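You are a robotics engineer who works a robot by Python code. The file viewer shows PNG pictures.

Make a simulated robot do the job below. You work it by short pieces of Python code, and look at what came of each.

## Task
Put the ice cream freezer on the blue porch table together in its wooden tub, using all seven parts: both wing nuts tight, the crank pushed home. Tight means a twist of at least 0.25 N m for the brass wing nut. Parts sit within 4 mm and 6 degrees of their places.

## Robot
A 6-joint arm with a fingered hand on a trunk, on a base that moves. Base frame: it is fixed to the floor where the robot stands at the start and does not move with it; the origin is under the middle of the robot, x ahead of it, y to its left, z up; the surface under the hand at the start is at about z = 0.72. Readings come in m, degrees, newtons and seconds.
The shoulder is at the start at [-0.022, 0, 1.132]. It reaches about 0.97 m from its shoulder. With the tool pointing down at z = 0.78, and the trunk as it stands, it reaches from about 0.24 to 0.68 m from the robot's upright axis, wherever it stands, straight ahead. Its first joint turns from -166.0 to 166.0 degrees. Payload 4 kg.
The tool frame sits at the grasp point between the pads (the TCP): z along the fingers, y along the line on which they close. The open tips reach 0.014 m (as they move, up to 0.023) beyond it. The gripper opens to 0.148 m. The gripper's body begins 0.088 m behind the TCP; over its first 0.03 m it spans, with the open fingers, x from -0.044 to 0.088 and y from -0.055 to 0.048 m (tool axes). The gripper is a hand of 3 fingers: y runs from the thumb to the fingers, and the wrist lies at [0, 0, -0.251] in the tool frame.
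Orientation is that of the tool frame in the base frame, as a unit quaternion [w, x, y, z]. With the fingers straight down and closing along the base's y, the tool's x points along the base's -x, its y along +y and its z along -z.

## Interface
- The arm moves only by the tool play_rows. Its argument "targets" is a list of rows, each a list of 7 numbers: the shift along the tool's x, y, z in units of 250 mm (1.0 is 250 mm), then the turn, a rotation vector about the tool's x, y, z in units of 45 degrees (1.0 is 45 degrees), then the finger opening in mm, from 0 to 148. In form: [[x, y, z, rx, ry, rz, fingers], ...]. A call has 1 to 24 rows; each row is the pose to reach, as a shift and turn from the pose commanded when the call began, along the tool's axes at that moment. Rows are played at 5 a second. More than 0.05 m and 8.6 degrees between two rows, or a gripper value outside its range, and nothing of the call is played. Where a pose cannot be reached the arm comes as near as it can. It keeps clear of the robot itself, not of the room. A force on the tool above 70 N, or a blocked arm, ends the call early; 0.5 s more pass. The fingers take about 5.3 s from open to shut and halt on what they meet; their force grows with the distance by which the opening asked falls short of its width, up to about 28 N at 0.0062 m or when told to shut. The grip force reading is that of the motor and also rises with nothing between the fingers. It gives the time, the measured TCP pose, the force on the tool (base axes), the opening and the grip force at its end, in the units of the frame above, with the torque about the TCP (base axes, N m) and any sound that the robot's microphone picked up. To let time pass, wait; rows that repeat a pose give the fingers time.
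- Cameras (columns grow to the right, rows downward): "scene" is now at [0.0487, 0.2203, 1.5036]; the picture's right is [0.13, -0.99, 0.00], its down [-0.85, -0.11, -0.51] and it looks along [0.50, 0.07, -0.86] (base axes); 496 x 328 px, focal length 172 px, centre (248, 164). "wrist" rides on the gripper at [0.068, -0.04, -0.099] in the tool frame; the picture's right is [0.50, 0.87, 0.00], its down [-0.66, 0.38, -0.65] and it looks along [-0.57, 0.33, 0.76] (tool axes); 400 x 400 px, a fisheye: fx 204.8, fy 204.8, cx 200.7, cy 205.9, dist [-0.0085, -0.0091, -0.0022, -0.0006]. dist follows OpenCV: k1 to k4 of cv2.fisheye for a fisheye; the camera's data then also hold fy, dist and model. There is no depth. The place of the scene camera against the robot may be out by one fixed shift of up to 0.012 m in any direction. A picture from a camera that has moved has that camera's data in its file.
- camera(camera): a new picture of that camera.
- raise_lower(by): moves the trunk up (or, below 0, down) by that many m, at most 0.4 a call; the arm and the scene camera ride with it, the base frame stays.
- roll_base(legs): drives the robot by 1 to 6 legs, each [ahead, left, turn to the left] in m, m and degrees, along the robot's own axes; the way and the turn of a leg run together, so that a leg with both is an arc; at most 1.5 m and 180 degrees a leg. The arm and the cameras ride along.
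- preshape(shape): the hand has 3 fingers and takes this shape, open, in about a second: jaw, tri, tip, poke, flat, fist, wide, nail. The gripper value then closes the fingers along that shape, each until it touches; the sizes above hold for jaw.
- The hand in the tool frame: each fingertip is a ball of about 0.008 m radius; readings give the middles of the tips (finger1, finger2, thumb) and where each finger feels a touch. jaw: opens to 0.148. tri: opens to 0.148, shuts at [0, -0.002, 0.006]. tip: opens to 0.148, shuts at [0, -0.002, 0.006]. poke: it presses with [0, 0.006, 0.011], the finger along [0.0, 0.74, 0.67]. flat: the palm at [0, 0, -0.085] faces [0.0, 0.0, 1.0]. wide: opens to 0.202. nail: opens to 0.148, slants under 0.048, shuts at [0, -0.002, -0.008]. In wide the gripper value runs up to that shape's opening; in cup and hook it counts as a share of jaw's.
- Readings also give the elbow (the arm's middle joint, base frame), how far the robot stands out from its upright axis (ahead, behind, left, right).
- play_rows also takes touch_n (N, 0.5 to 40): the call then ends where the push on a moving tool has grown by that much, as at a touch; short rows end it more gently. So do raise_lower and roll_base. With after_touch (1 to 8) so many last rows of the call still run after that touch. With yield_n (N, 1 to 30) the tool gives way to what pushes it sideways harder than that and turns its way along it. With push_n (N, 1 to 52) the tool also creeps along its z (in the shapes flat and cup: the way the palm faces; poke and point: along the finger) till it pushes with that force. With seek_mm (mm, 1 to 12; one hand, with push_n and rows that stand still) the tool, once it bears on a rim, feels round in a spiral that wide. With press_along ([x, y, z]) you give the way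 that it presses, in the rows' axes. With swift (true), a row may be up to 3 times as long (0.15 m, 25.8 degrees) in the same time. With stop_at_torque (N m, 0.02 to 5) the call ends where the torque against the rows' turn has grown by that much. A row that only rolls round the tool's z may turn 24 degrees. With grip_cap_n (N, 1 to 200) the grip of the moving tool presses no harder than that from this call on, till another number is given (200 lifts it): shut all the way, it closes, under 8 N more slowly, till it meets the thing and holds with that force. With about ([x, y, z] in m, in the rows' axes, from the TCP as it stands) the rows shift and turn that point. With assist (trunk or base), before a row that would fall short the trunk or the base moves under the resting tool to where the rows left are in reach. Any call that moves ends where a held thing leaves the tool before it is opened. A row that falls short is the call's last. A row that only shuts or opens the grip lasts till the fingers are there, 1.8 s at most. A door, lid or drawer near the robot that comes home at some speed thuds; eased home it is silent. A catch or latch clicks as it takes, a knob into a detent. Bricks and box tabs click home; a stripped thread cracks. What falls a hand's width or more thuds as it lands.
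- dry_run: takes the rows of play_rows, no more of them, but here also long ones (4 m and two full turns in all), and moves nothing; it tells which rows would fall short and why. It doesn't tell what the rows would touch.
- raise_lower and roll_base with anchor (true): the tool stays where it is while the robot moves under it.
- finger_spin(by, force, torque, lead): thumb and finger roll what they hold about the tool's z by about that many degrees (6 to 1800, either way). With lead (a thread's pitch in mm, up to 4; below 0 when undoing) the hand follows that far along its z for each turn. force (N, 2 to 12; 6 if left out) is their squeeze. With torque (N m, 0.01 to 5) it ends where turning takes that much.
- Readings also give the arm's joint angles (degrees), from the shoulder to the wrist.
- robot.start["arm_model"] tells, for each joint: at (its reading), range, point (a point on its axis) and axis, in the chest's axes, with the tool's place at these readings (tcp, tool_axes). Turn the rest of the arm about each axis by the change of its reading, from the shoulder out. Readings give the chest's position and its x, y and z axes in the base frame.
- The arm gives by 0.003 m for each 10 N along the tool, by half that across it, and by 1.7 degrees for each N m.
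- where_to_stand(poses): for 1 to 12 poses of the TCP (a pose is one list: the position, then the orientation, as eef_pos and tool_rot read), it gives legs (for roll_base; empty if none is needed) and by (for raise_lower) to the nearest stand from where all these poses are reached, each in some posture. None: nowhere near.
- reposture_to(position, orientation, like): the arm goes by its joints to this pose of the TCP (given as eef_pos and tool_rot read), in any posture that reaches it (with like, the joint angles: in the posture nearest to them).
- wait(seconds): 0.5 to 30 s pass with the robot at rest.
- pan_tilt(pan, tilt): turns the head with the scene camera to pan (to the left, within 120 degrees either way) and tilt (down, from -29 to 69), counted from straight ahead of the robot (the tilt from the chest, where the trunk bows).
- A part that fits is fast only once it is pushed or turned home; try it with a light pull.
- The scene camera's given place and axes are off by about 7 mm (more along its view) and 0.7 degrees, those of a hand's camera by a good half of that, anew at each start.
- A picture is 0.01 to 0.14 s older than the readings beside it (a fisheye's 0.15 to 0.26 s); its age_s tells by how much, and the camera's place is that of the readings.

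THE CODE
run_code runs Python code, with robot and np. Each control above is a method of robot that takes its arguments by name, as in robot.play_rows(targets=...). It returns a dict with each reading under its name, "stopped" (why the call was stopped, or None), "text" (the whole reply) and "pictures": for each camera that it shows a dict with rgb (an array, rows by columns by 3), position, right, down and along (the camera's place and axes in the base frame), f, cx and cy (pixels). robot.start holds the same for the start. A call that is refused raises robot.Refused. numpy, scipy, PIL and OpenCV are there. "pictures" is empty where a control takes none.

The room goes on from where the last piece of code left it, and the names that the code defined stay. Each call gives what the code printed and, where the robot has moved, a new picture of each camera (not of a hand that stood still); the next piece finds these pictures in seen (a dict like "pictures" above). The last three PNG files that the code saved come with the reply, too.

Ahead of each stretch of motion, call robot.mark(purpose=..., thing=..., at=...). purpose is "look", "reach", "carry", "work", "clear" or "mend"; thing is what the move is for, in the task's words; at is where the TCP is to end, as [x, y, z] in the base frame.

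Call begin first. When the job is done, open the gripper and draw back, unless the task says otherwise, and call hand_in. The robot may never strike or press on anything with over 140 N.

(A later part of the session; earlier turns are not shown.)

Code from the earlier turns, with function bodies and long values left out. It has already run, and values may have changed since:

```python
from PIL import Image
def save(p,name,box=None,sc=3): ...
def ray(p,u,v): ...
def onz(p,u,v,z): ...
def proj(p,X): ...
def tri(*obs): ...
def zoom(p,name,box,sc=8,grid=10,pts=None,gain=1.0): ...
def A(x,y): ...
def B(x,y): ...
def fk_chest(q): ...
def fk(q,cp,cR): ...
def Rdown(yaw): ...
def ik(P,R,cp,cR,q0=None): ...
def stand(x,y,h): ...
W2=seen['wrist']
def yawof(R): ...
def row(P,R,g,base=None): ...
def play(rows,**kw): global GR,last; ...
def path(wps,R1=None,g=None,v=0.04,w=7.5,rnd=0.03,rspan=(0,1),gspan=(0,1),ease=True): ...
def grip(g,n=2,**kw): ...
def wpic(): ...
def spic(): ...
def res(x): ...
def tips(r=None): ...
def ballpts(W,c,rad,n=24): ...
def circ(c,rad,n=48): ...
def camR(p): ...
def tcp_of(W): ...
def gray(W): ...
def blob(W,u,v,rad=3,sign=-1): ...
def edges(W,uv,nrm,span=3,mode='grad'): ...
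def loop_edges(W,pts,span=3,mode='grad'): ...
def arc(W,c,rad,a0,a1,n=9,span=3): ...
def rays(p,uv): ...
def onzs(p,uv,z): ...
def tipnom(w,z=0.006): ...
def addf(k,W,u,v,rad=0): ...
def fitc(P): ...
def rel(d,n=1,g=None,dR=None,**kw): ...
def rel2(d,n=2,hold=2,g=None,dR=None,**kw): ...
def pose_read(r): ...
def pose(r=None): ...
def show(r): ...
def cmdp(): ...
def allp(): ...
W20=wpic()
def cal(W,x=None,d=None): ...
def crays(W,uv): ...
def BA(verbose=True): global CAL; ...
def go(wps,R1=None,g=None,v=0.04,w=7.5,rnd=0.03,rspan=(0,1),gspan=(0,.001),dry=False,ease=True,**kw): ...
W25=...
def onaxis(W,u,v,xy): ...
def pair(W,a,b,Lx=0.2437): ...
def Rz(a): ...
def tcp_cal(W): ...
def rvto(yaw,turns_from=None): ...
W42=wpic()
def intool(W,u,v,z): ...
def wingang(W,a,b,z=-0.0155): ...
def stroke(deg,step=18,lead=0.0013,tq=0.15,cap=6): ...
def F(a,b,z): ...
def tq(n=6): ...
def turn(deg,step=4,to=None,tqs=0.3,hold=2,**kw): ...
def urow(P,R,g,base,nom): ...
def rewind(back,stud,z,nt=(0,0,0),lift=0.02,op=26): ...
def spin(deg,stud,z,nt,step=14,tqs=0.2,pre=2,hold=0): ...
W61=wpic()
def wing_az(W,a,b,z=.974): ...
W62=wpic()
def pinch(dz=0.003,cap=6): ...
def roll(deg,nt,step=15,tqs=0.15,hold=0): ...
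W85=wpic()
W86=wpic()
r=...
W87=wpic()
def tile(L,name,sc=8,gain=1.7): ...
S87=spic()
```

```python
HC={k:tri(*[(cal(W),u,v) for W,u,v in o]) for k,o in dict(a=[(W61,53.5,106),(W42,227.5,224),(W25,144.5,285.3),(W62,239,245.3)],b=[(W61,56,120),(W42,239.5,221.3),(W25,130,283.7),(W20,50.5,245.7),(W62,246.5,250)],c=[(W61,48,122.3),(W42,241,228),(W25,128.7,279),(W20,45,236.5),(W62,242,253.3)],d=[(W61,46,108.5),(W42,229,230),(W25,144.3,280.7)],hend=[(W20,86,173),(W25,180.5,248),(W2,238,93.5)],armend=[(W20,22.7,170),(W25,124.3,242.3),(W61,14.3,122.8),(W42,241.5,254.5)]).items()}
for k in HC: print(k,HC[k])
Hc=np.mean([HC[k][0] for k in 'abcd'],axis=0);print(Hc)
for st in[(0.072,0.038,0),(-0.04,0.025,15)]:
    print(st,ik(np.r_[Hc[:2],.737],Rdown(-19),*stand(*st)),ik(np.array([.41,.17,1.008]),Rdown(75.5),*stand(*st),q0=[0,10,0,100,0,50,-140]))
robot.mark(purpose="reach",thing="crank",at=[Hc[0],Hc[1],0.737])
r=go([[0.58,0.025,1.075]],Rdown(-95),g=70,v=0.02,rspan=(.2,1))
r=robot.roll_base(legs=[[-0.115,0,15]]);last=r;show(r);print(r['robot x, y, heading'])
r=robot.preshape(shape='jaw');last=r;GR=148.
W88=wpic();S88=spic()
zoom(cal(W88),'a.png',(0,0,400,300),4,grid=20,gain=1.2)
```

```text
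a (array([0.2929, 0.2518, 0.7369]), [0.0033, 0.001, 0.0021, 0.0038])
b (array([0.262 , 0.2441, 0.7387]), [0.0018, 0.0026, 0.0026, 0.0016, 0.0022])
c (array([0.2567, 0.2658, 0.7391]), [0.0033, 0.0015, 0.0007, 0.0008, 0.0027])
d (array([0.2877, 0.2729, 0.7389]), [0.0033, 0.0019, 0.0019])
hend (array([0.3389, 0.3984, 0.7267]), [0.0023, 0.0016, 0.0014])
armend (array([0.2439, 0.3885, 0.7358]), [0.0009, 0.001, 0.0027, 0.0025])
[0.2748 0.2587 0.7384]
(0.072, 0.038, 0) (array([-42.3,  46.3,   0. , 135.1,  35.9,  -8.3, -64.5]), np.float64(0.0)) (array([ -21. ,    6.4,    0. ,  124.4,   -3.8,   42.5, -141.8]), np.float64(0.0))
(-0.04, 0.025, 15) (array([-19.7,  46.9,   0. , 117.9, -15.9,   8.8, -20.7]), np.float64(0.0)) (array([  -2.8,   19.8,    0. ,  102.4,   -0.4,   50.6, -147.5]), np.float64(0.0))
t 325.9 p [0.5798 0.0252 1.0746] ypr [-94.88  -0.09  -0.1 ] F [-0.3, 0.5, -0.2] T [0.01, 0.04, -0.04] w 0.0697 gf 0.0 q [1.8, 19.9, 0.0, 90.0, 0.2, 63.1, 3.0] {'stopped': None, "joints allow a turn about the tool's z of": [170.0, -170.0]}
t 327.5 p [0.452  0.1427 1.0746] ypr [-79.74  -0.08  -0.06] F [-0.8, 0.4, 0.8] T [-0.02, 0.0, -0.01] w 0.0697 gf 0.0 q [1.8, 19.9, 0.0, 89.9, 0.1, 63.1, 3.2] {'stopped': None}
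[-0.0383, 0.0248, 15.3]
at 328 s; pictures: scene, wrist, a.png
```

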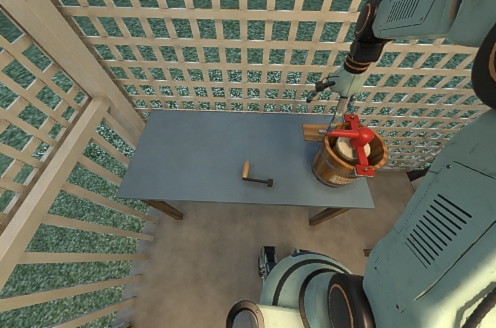

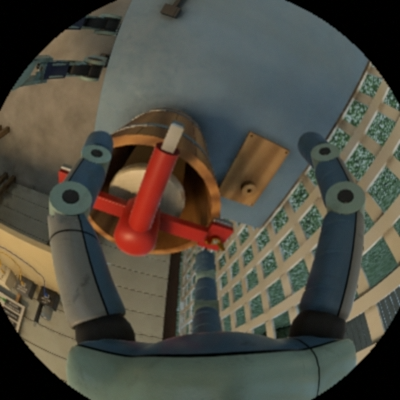

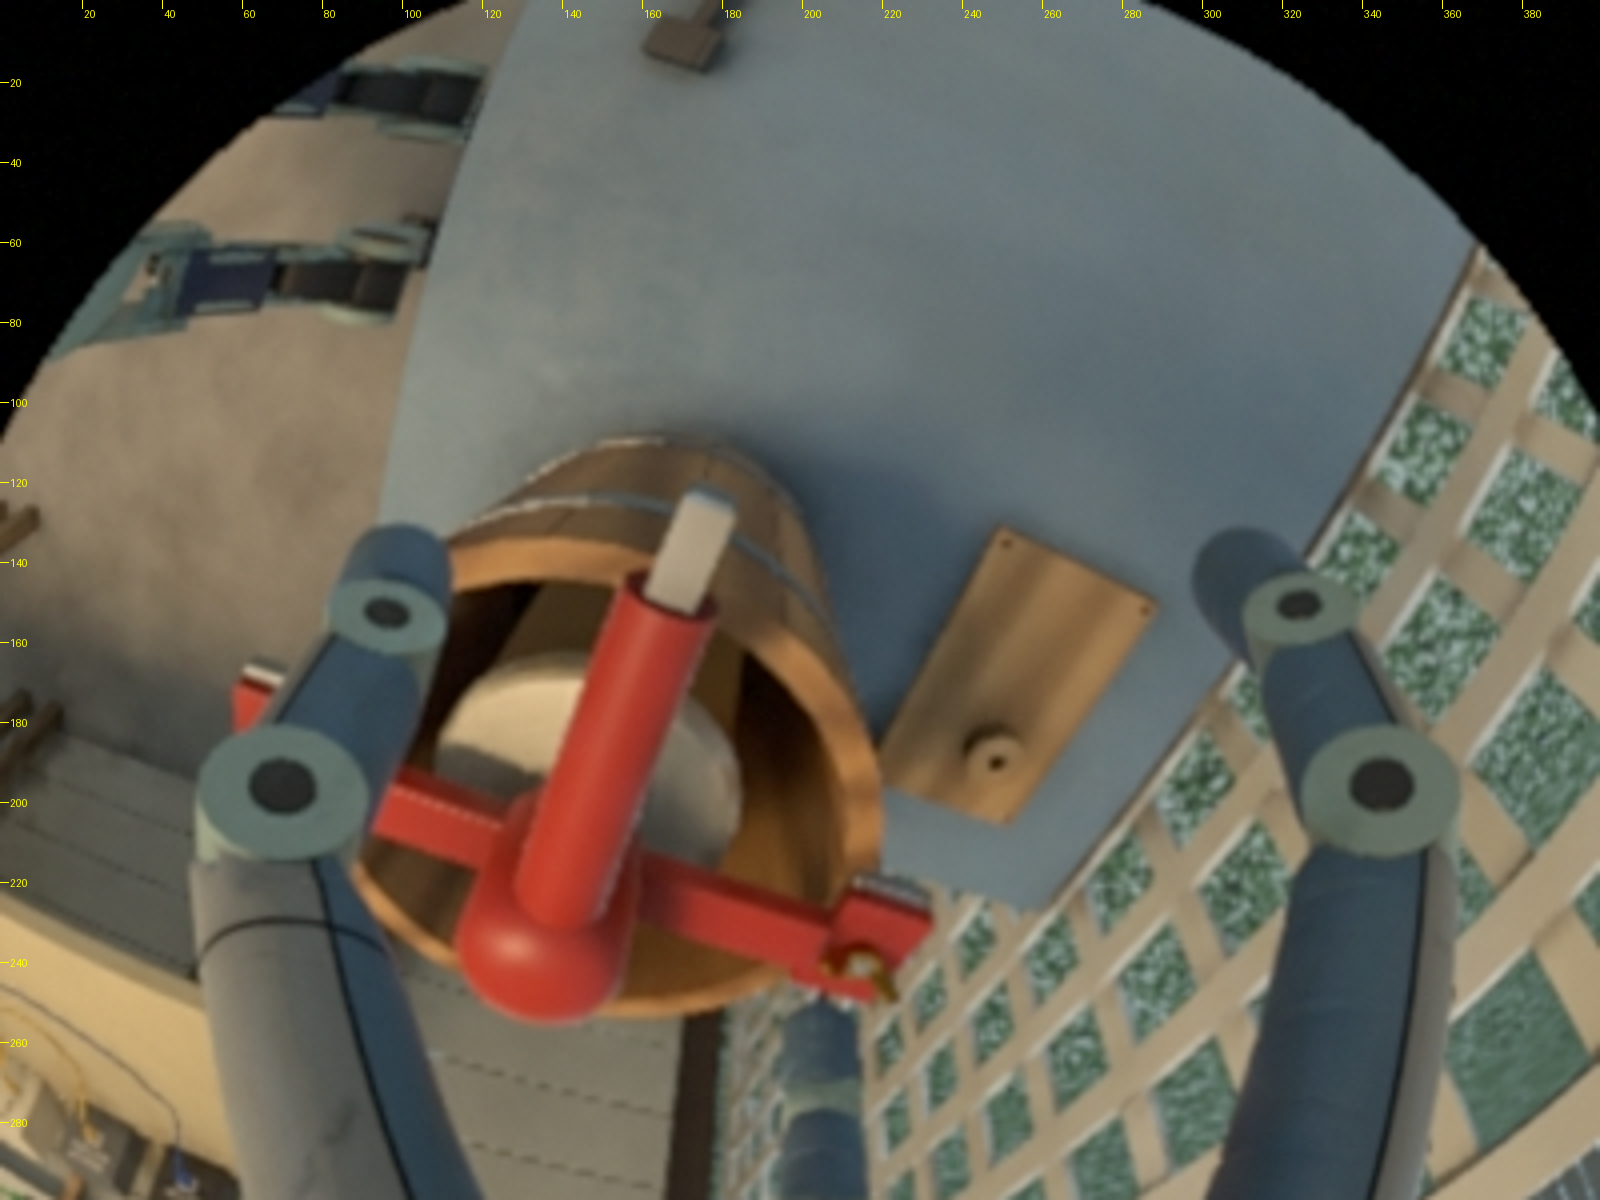

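```python
GR=last['grip_width']*1000
r=go([[0.365,0.205,1.06]],Rdown(-55),g=56,v=0.035)
W89=wpic()
r=go([[0.29,0.25,1.0],[Hc[0],Hc[1],0.88],[Hc[0],Hc[1],0.785]],Rdown(-17),g=56,v=0.035,rspan=(0,.6),rnd=.02);allp()
W90=wpic()
tile([(W88,(140,110,200,170))],'c.png',14,1.2)
zoom(cal(W89),'a.png',(100,100,300,300),6,grid=20,gain=1.2);zoom(cal(W90),'b.png',(140,100,400,280),6,grid=20,gain=1.6)
```

```text
t 330.1 p [0.3656 0.2041 1.0606] ypr [-55.01  -0.31  -0.06] F [0.2, 0.2, 0.7] T [0.0, 0.0, 0.0] w 0.0616 gf 7.0 q [-8.7, 12.1, 0.0, 105.0, -1.7, 55.9, -10.1] {'stopped': None, "joints allow a turn about the tool's z of": [180.0, -160.0]}
t 332.9 p [0.2734 0.2592 0.7845] ypr [-17.1    0.13  -0.04] F [0.6, 0.4, 0.2] T [0.0, 0.01, 0.0] w 0.0564 gf 0.1 q [-19.8, 39.7, 0.0, 120.4, -10.1, 13.5, -28.1] {'stopped': None, "joints allow a turn about the tool's z of": [200.0, -140.0]}
   eef [0.2732 0.2593 0.7848] fk [0.2736 0.2593 0.7849] cam [0.2733 0.2588 0.7838] cmd [0.2741 0.2597 0.7852]
at 333 s; pictures: scene, wrist, c.png, a.png, b.png
```

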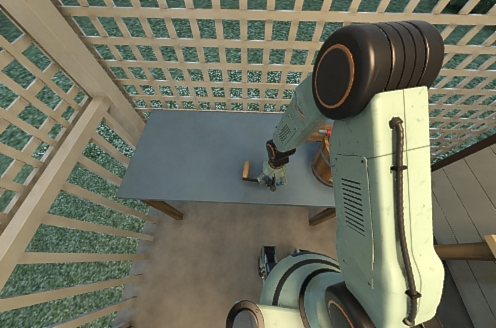

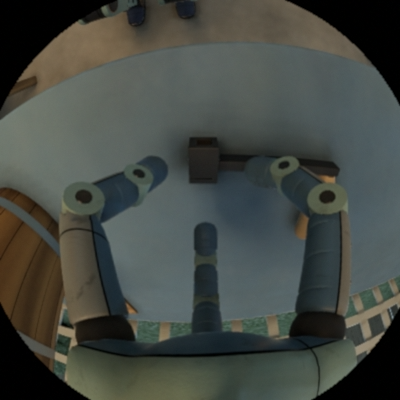

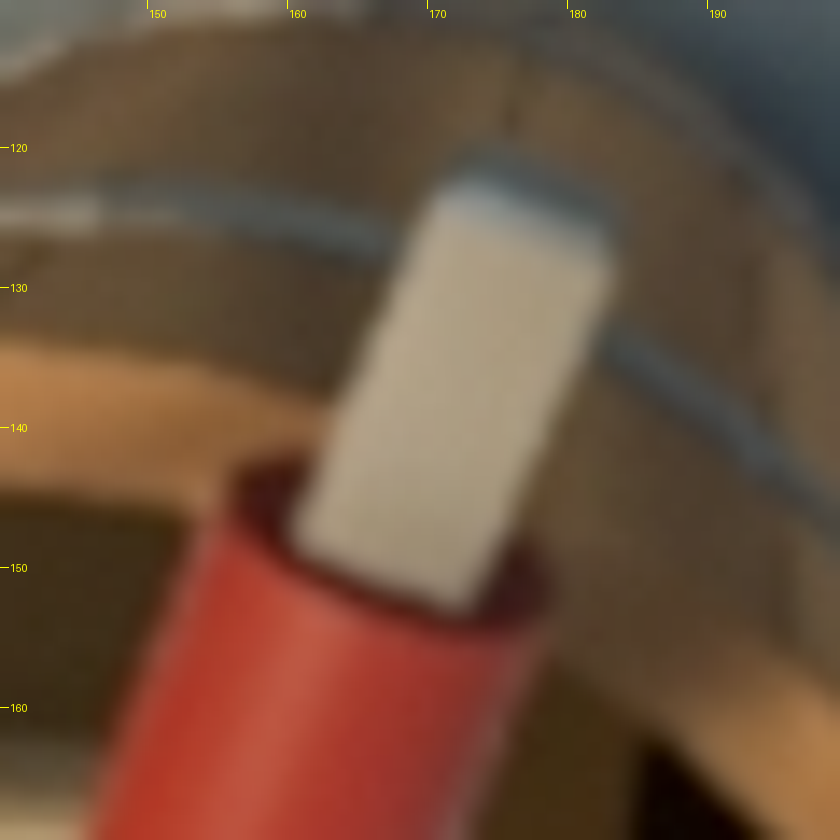

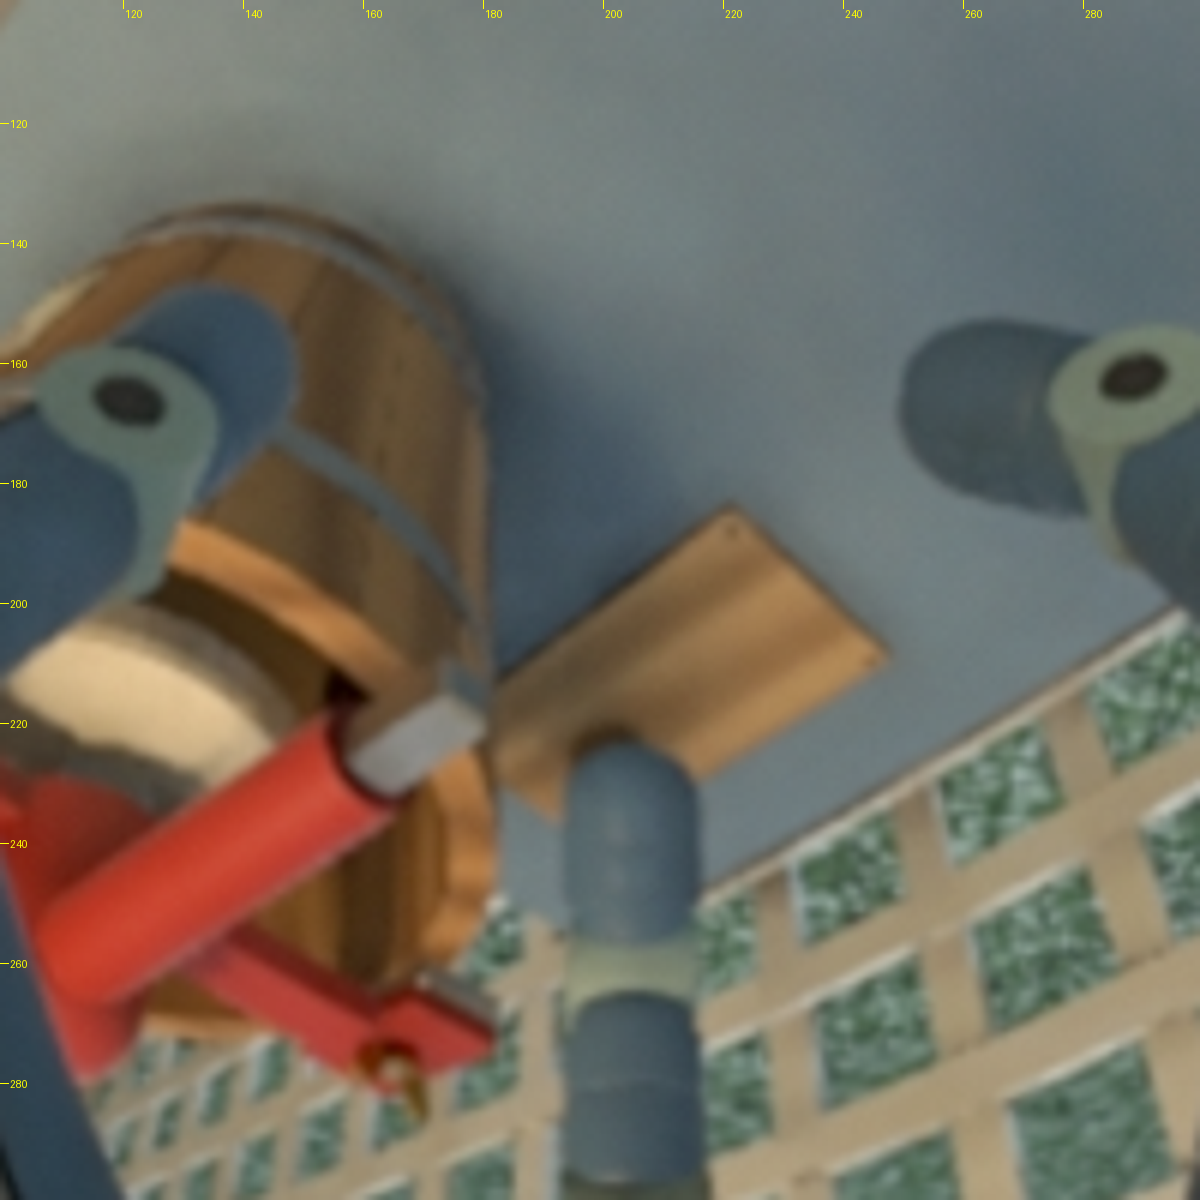

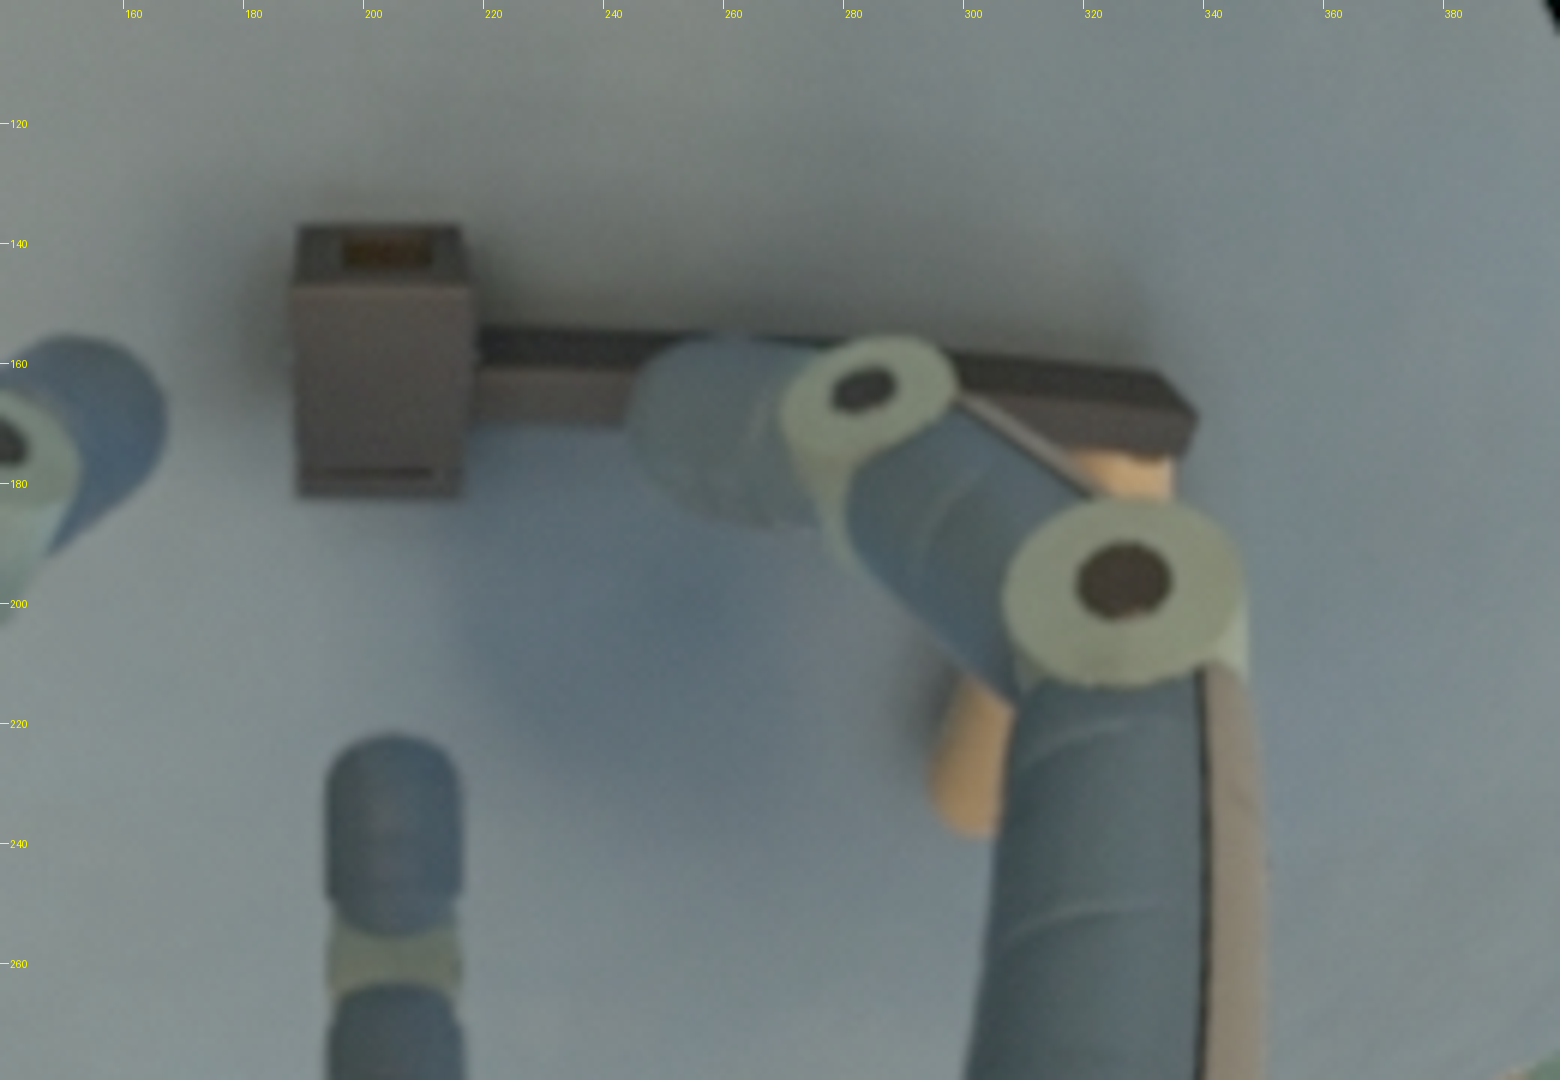

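```python
c88,c89=cal(W88),cal(W89)
for nm,a,b in [('tip1',(170,124.5),(174,215)),('tip2',(183,129),(181,220.5)),('root1',(160.3,148),(157,226.5)),('root2',(173,153),(164,232)),('stud',(214.5,241),(165.5,277.5))]:
    print(nm,tri((c88,*a),(c89,*b)))
print(c88['position'],c89['position'])
W91=wpic();S91=spic()
zoom(cal(W91),'a.png',(0,0,400,400),2,grid=20,gain=1.3)
zoom(S91,'b.png',(0,0,496,328),2,grid=20,gain=1.3)
tile([(W88,(130,100,230,200)),(W89,(120,180,220,280))],'c.png',6)
show(last)
```

```text
tip1 (array([0.413 , 0.1445, 1.0005]), [0.0018, 0.0018])
tip2 (array([0.4245, 0.1472, 0.9991]), [0.0012, 0.0012])
root1 (array([0.4188, 0.1203, 1.0024]), [0.0006, 0.0006])
root2 (array([0.4311, 0.1223, 1.0011]), [0.0001, 0.0001])
stud (array([0.5724, 0.0284, 0.9679]), [0.0008, 0.0008])
[0.3979 0.2008 1.1717] [0.2911 0.235  1.1582]
t 332.9 p [0.2734 0.2592 0.7845] ypr [-17.1    0.13  -0.04] F [0.6, 0.4, 0.2] T [0.0, 0.01, 0.0] w 0.0564 gf 0.1 q [-19.8, 39.7, 0.0, 120.4, -10.1, 13.5, -28.1] {'stopped': None, "joints allow a turn about the tool's z of": [200.0, -140.0]}
at 333 s; pictures: a.png, b.png, c.png
```

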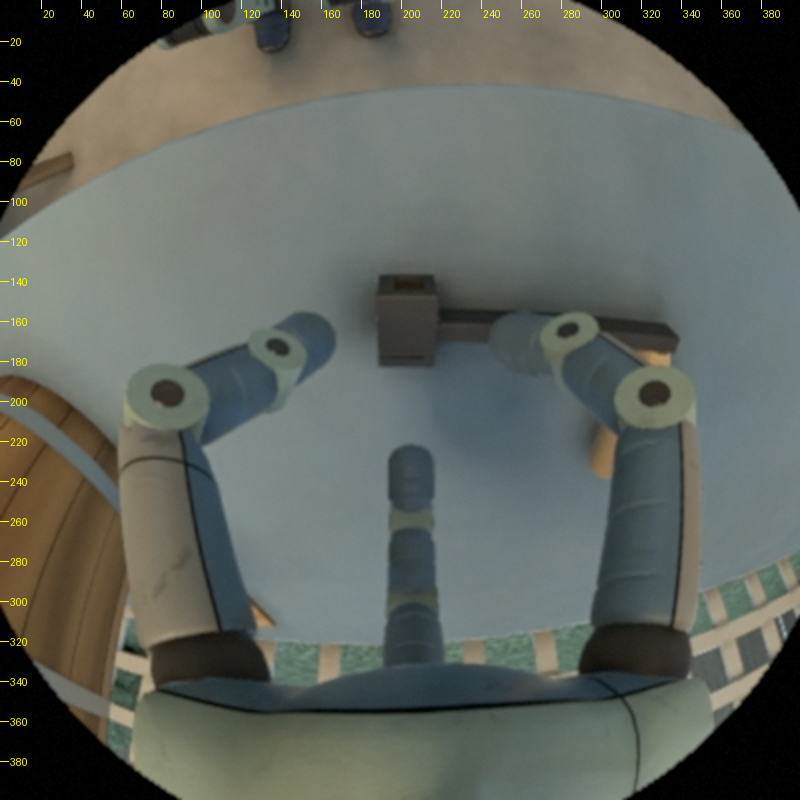

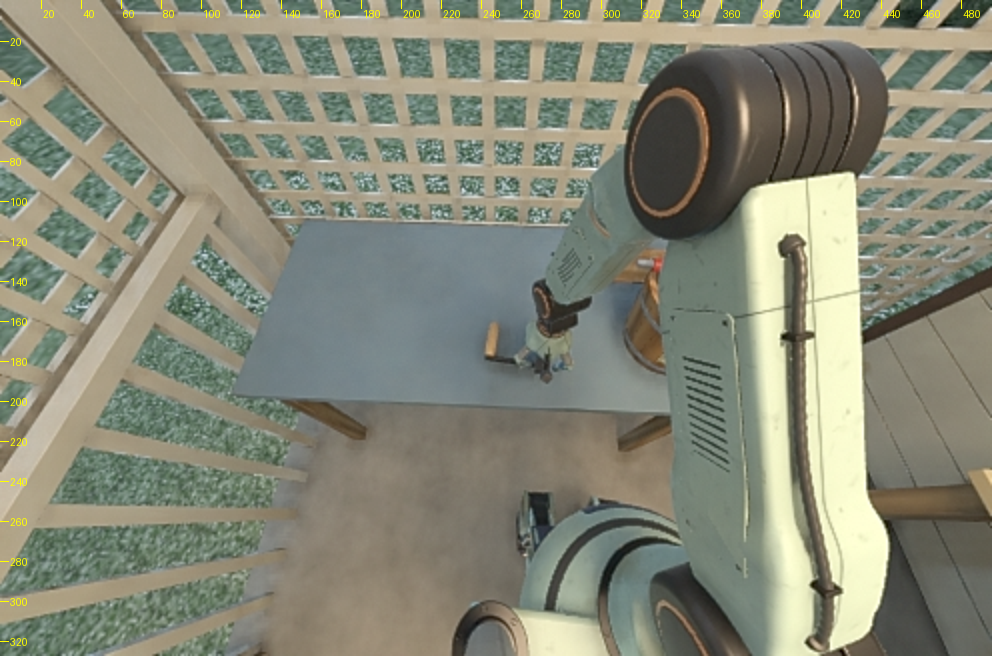

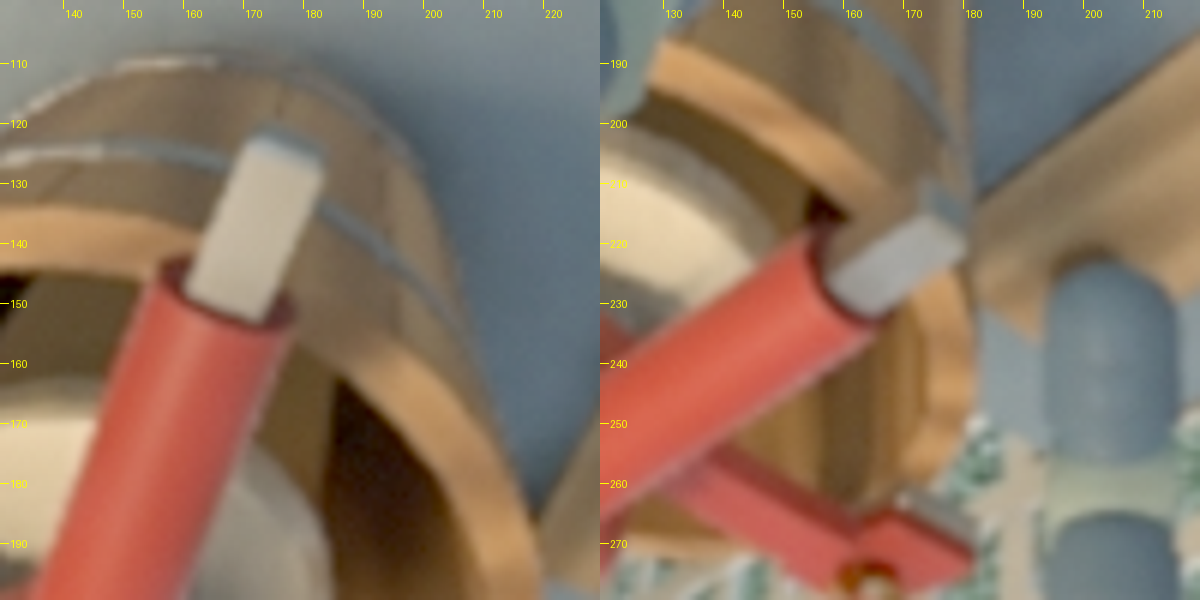

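```python
zoom(cal(W91),'a.png',(170,125,260,195),12,grid=5,gain=1.8)
print(last['fingertips'])
p,R=pose()
U=np.array([np.cos(np.radians(13)),np.sin(np.radians(13)),0]);Vv=np.array([-U[1],U[0],0])
for t in last['fingertips']:
    d=R@np.array(t);print(np.round([d@U,d@Vv,d[2]],4))
pc,Rc_=tcp_cal(W91)
print(pc,cmdp())
for z in (0.737,0.739,0.742):
  print(z)
  for px in [(188,147),(218.5,147.3),(217,182.5),(188.7,182.3),(225,161),(225,170),(245,161.5)]:
    X=onz(cal(W91),*px,z);print(px,X,np.round([(X-pc)@U,(X-pc)@Vv],4))
```

```text
[[0.0309, 0.0184, 0.0065], [-0.0317, 0.018, 0.0063], [0.0, -0.0363, 0.0059]]
[-0.0175  0.0314 -0.0064]
[ 0.0364 -0.0003 -0.0064]
[-0.0182 -0.0314 -0.0059]
[0.2733 0.2588 0.7838] [0.2741 0.2597 0.7852]
0.737
(188, 147) [0.2614 0.2428 0.737 ] [-0.0152 -0.0129]
(218.5, 147.3) [0.2564 0.2657 0.737 ] [-0.0149  0.0105]
(217, 182.5) [0.2884 0.2732 0.737 ] [0.0179 0.0106]
(188.7, 182.3) [0.2935 0.2497 0.737 ] [ 0.0176 -0.0135]
(225, 161) [0.2668 0.274  0.737 ] [-0.0029  0.0162]
(225, 170) [0.2749 0.2764 0.737 ] [0.0055 0.0167]
(245, 161.5) [0.2631 0.2899 0.737 ] [-0.0029  0.0326]
0.739
(188, 147) [0.2605 0.2428 0.739 ] [-0.0161 -0.0128]
(218.5, 147.3) [0.2556 0.2653 0.739 ] [-0.0158  0.0103]
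(217, 182.5) [0.2871 0.2727 0.739 ] [0.0166 0.0104]
(188.7, 182.3) [0.2922 0.2495 0.739 ] [ 0.0163 -0.0134]
(225, 161) [0.2658 0.2735 0.739 ] [-0.004   0.0159]
(225, 170) [0.2738 0.2758 0.739 ] [0.0043 0.0164]
(245, 161.5) [0.2622 0.2892 0.739 ] [-0.0039  0.0321]
0.742
(188, 147) [0.2592 0.2426 0.742 ] [-0.0174 -0.0126]
(218.5, 147.3) [0.2543 0.2647 0.742 ] [-0.0171  0.01  ]
(217, 182.5) [0.2852 0.272  0.742 ] [0.0146 0.0102]
(188.7, 182.3) [0.2902 0.2492 0.742 ] [ 0.0143 -0.0132]
(225, 161) [0.2644 0.2727 0.742 ] [-0.0056  0.0155]
(225, 170) [0.2722 0.275  0.742 ] [0.0025 0.016 ]
(245, 161.5) [0.2609 0.2882 0.742 ] [-0.0055  0.0314]
at 333 s; pictures: scene, wrist, a.png
```

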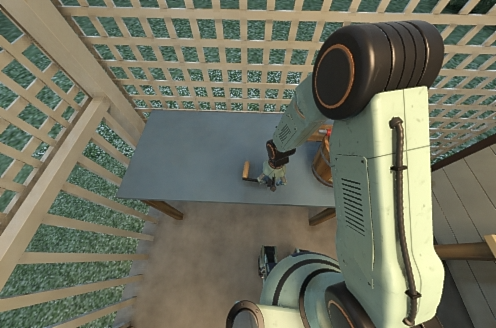

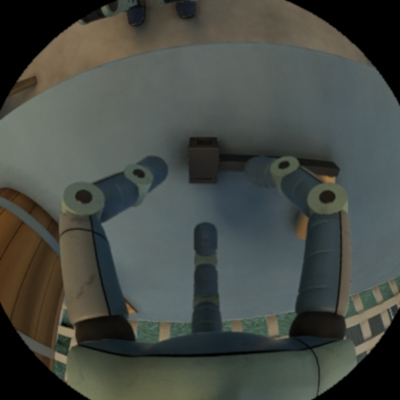

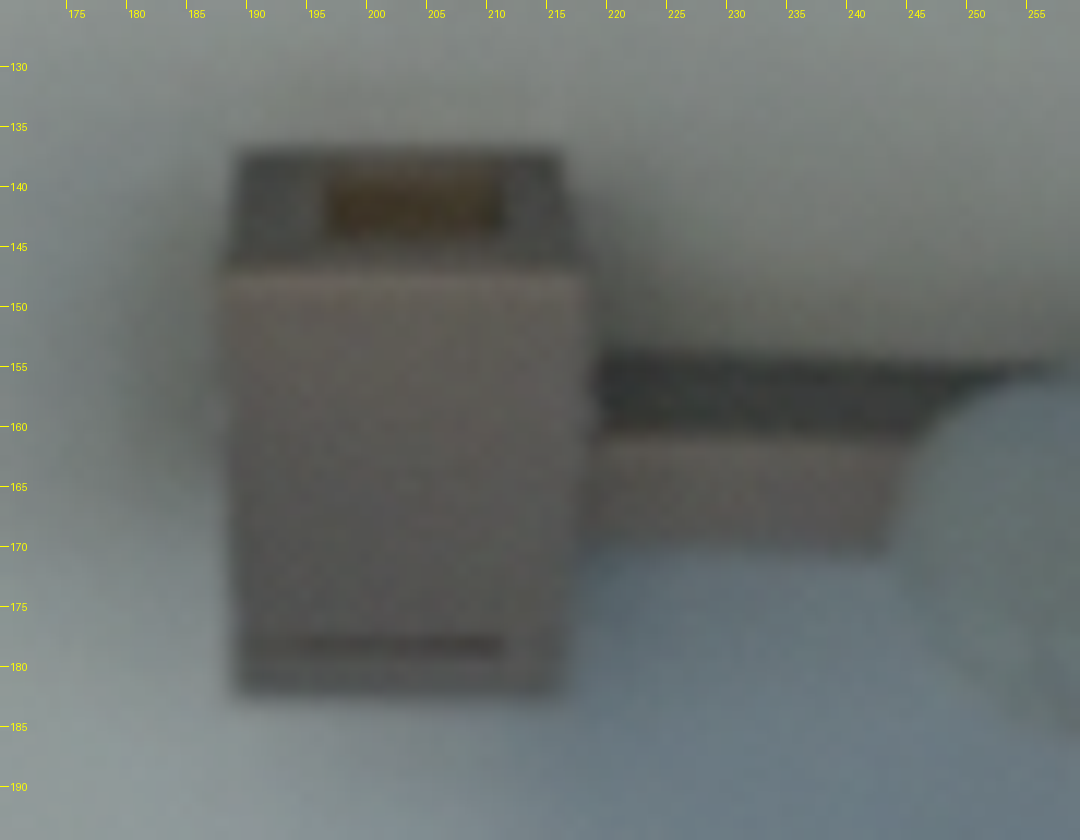

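```python
c=cmdp();p,R=pose()
tgt=np.r_[(c+0.0003*U-0.0013*Vv)[:2],0.7355]
robot.mark(purpose="reach",thing="crank",at=[float(x) for x in tgt])
r=go([tgt],Rdown(-17.3),g=56,v=0.012,touch_n=6)
W92=wpic()
zoom(cal(W92),'a.png',(120,110,290,260),6,grid=10,gain=1.8)
print(tcp_cal(W92)[0],cmdp())
```

```text
t 335.3 p [0.2746 0.2584 0.7358] ypr [-17.14   0.11   0.07] F [0.2, 0.0, -0.2] T [0.0, -0.02, -0.02] w 0.0564 gf 0.1 q [-19.3, 47.1, 0.0, 117.7, -15.1, 8.7, -23.5] {'stopped': None, "joints allow a turn about the tool's z of": [200.0, -150.0]}
[0.2746 0.2581 0.7365] [0.2744 0.2587 0.7359]
at 335 s; pictures: scene, wrist, a.png
```

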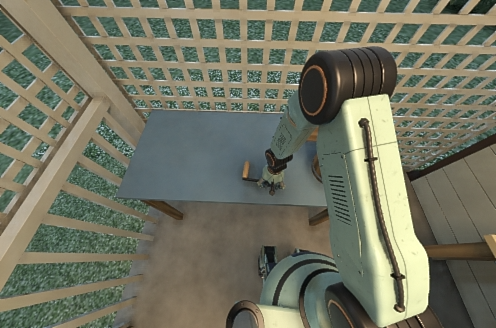

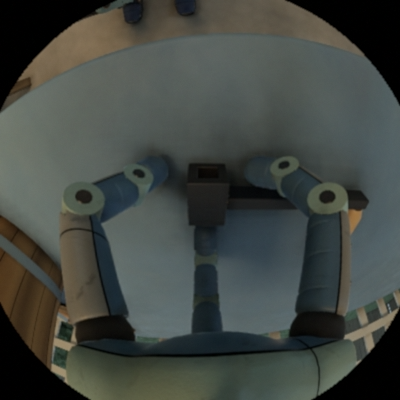

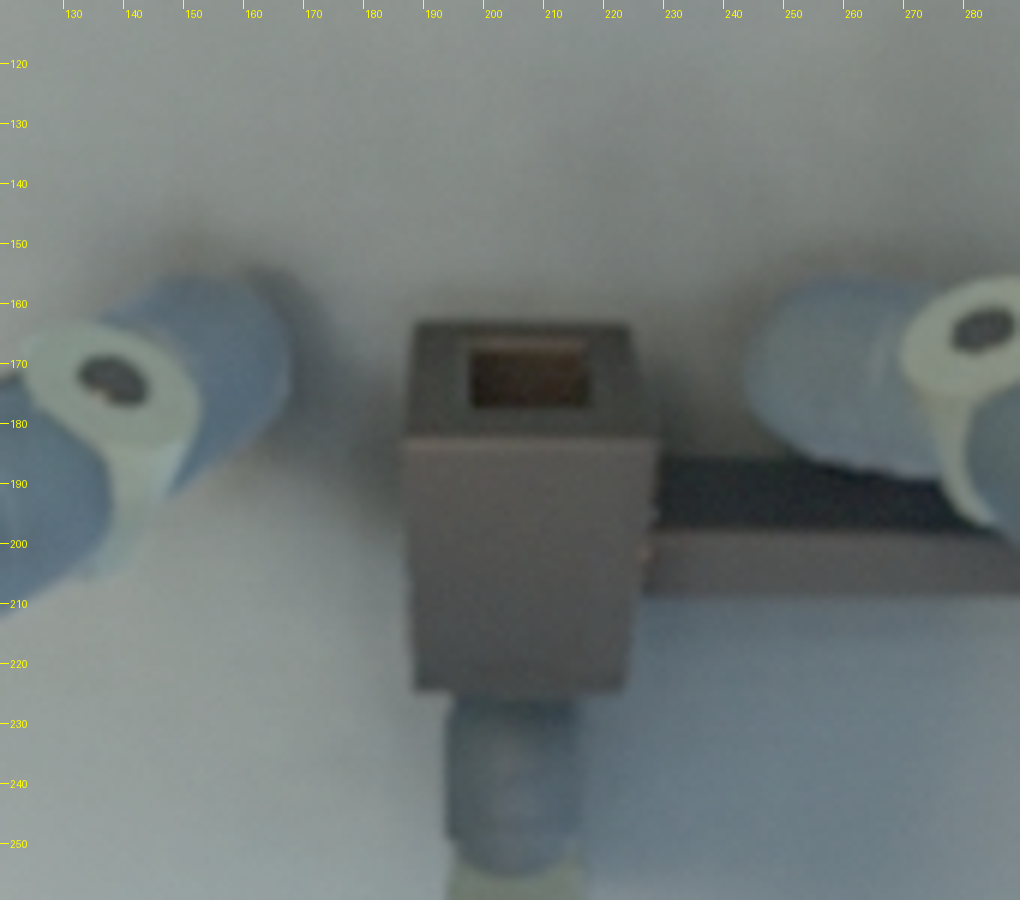

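```python
c91,c92=cal(W91),cal(W92);pc=tcp_cal(W92)[0]
for nm,a,b in [('TFL',(187.7,146.8),(186.6,182.2)),('TFR',(218.6,147.1),(229,182.4)),('TBR',(216.8,182.6),(223.5,224.6)),('TBL',(188.8,182.3),(188.4,224.4)),('BFL',(189.3,136.8),(188.4,163.2)),('BFR',(216.3,136.8),(224.5,163.4))]:
    X,e=tri((c91,*a),(c92,*b));print(nm,X,e,np.round([(X-pc)@U,(X-pc)@Vv,(X-pc)[2]],4))
for z,L in [(0.739,[(186.6,182.2),(229,182.4),(223.5,224.6),(188.4,224.4)]),(0.715,[(188.4,163.2),(224.5,163.4)]),(0.737,[(235,198),(235,208.7)])]:
    for px in L:
        X=onz(c92,*px,z);print(px,np.round([(X-pc)@U,(X-pc)@Vv,(X-pc)[2]],4))
```

```text
TFL [0.2567 0.2427 0.7472] [0.0004, 0.0004] [-0.0209 -0.011   0.0107]
TFR [0.2514 0.2639 0.7482] [0.0004, 0.0004] [-0.0213  0.0108  0.0117]
TBR [0.2815 0.2704 0.748 ] [0.0, 0.0] [0.0096 0.0104 0.0115]
TBL [0.2863 0.2492 0.7477] [0.0004, 0.0004] [ 0.0094 -0.0113  0.0112]
BFL [0.2571 0.2428 0.7258] [0.0004, 0.0004] [-0.0204 -0.011  -0.0107]
BFR [0.2512 0.2635 0.7285] [0.0003, 0.0003] [-0.0216  0.0105 -0.008 ]
(186.6, 182.2) [-0.0154 -0.0112  0.0025]
(229, 182.4) [-0.0152  0.0127  0.0025]
(223.5, 224.6) [0.0188 0.0119 0.0025]
(188.4, 224.4) [ 0.0183 -0.0117  0.0025]
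(188.4, 163.2) [-0.0146 -0.0113 -0.0215]
(224.5, 163.4) [-0.0144  0.0126 -0.0215]
(235, 198) [-0.0023  0.0177  0.0005]
(235, 208.7) [0.0064 0.0186 0.0005]
at 335 s; pictures: none, as the robot has not moved
```

```python
r=grip(15,2,grip_cap_n=200)
print(r['text'])
W93=wpic()
zoom(cal(W93),'a.png',(120,110,290,260),6,grid=10,gain=1.8)
```

```text
t 336.8 p [0.2743 0.2582 0.7357] ypr [-16.99   0.1   -0.01] F [0.0, -0.4, -0.2] T [0.04, 0.02, 0.06] w 0.0303 gf 28.2 q [-19.3, 47.1, 0.0, 117.7, -15.0, 8.8, -23.8] {'stopped': None, 'mean force': [-0.36, -0.07, 0.17], 'touch': [[0.0144, 0.0081, 0.0055], [-0.0128, 0.0068, 0.0037], [0.0016, -0.0148, 0.0045]], "joints allow a turn about the tool's z of": [200.0, -150.0]}
t: 336.8
eef_pos: [0.2739, 0.2584, 0.7346]
tool_rot: [0.0, 0.148, 0.989, -0.001]
wrist_force: [0.0, -0.4, -0.2]
mean force: [-0.36, -0.07, 0.17]
ft_torque: [0.04, 0.02, 0.06]
grip_width: 0.0303
grip_force: 28.2
shape: jaw
fingertips: [[0.0181, 0.0094, 0.0048], [-0.0167, 0.0091, 0.0036], [0.0006, -0.0185, 0.0041]]
touch: [[0.0144, 0.0081, 0.0055], [-0.0128, 0.0068, 0.0037], [0.0016, -0.0148, 0.0045]]
joint angles: [-19.3, 47.1, 0.0, 117.7, -15.0, 8.8, -23.8]
elbow: [0.2096, 0.1962, 1.3221]
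joints allow a turn about the tool's z of: [200.0, -150.0]
trunk travel left (down, up): [-0.281, 0.036]
robot x, y, heading: [-0.0386, 0.0248, 15.3]
stands out: [0.428, 0.273, 0.335, 0.26]
chest position: [-0.0906, 0.0113, 1.1369]
chest axes: [[0.9569, 0.2621, -0.1252], [-0.2641, 0.9645, 0.0], [0.1207, 0.0331, 0.9921]]
head pan, tilt: [5.0, 62.0]
at 337 s; pictures: scene, wrist, a.png
```

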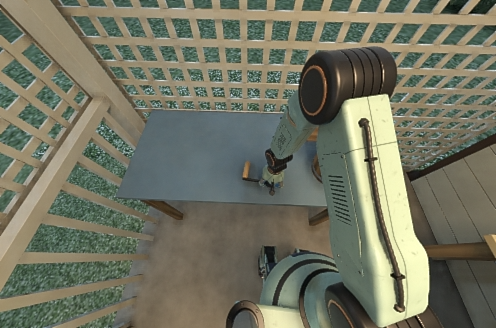

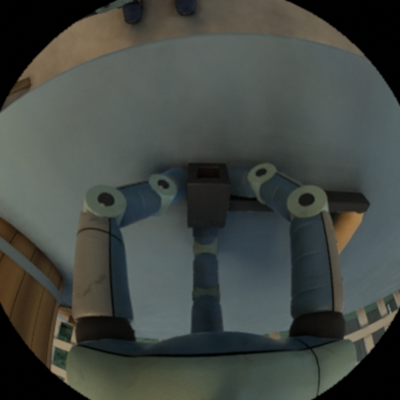

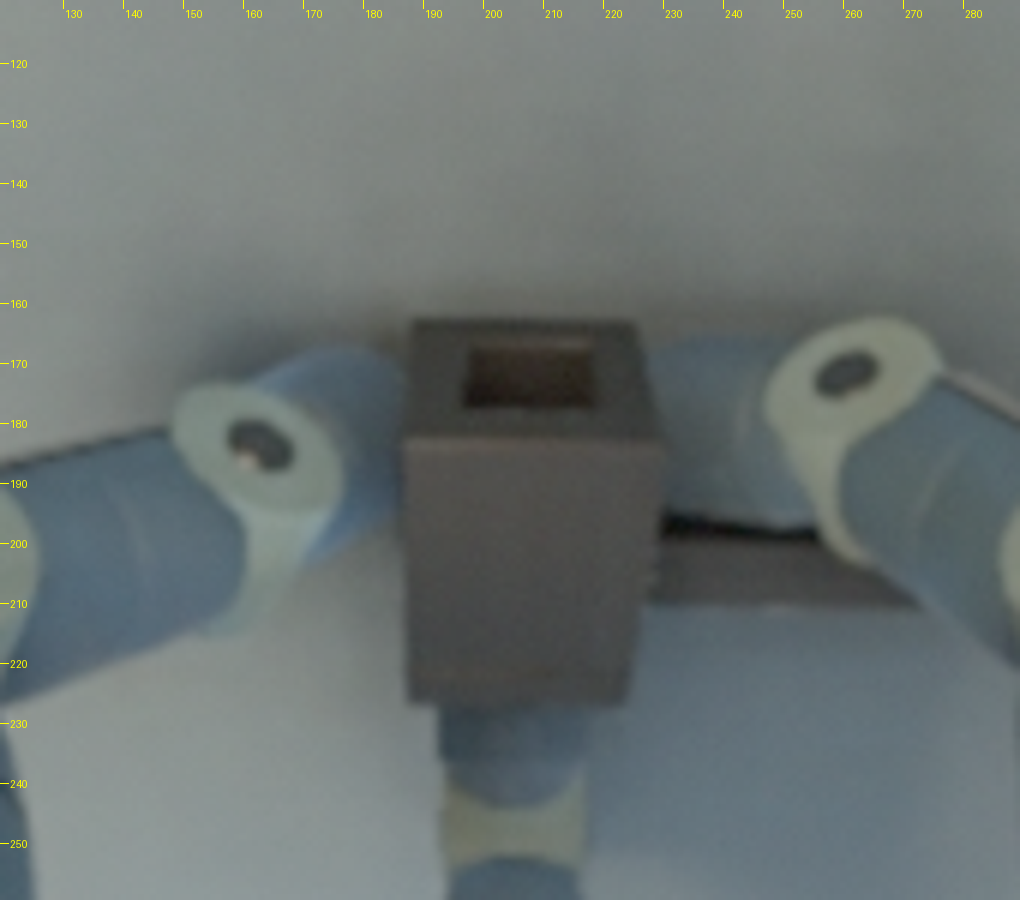

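```python
robot.mark(purpose="carry",thing="crank",at=[0.408,0.185,1.001])
r=rel2([0,0,0.04],n=5,hold=2)
W94=wpic()
tile([(W93,(130,130,390,260)),],'b.png',4)
tile([(W94,(130,130,390,260)),],'a.png',4)
print(last['fingertips'])
```

```text
t 338.4 p [0.2749 0.2579 0.776 ] ypr [-17.22   0.11   0.41] F [-0.3, -0.2, -1.4] T [-0.15, 0.05, 0.01] w 0.0309 gf 28.3 q [-19.3, 40.8, 0.0, 120.3, -9.9, 12.0, -28.6] {'stopped': None, 'mean force': [-0.33, 0.2, -2.07], 'touch': [[0.0145, 0.0087, 0.0046], [-0.0132, 0.0065, 0.0036], [0.0026, -0.014, 0.0031]], "joints allow a turn about the tool's z of": [200.0, -140.0]}
[[0.0176, 0.0111, 0.0057], [-0.0167, 0.0091, 0.0036], [0.0002, -0.0179, 0.0039]]
at 338 s; pictures: scene, wrist, b.png, a.png
```

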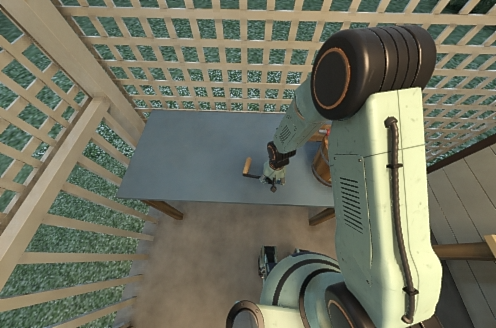

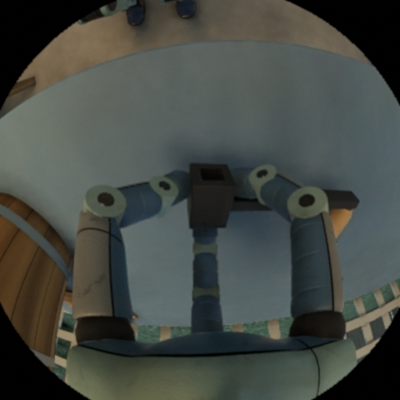

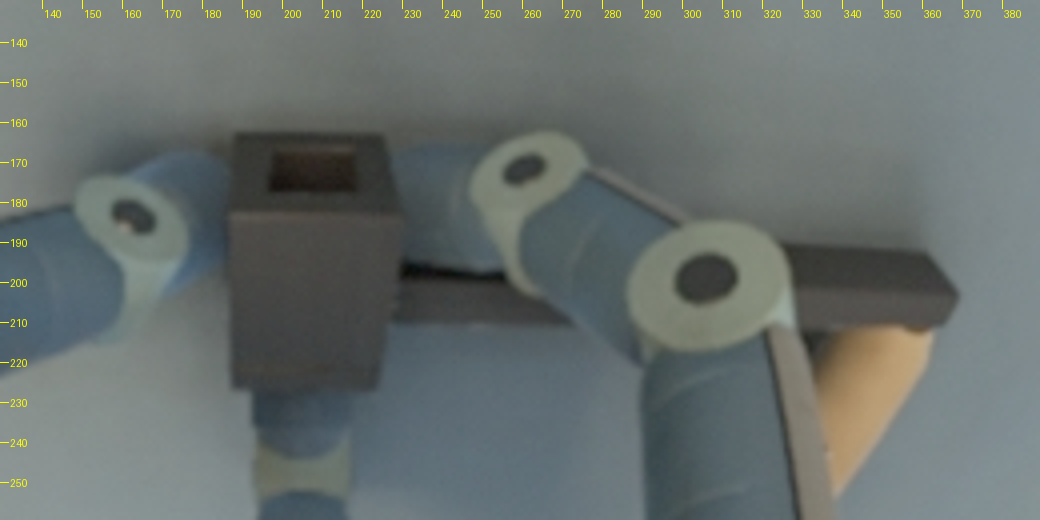

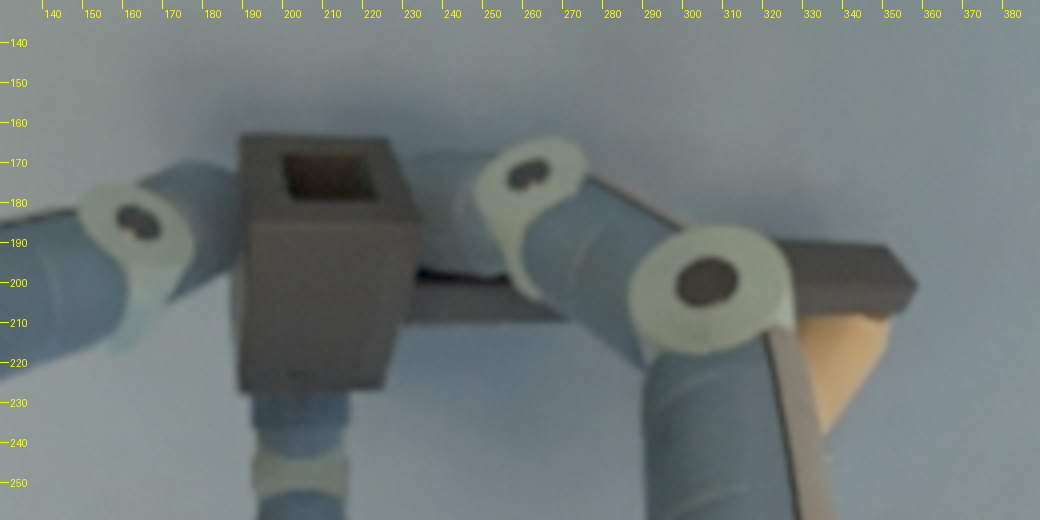

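```python
W95=wpic()
tile([(W92,(180,155,240,235)),(W92,(320,175,380,235))],'a.png',10,gain=2)
tile([(W95,(180,155,240,235)),(W95,(320,175,380,235))],'b.png',10,gain=2)
print(np.abs(W95['rgb'].astype(int)-W94['rgb'].astype(int))[150:240,180:380].mean())
```

```text
5.7421851851851855
at 338 s; pictures: a.png, b.png
```

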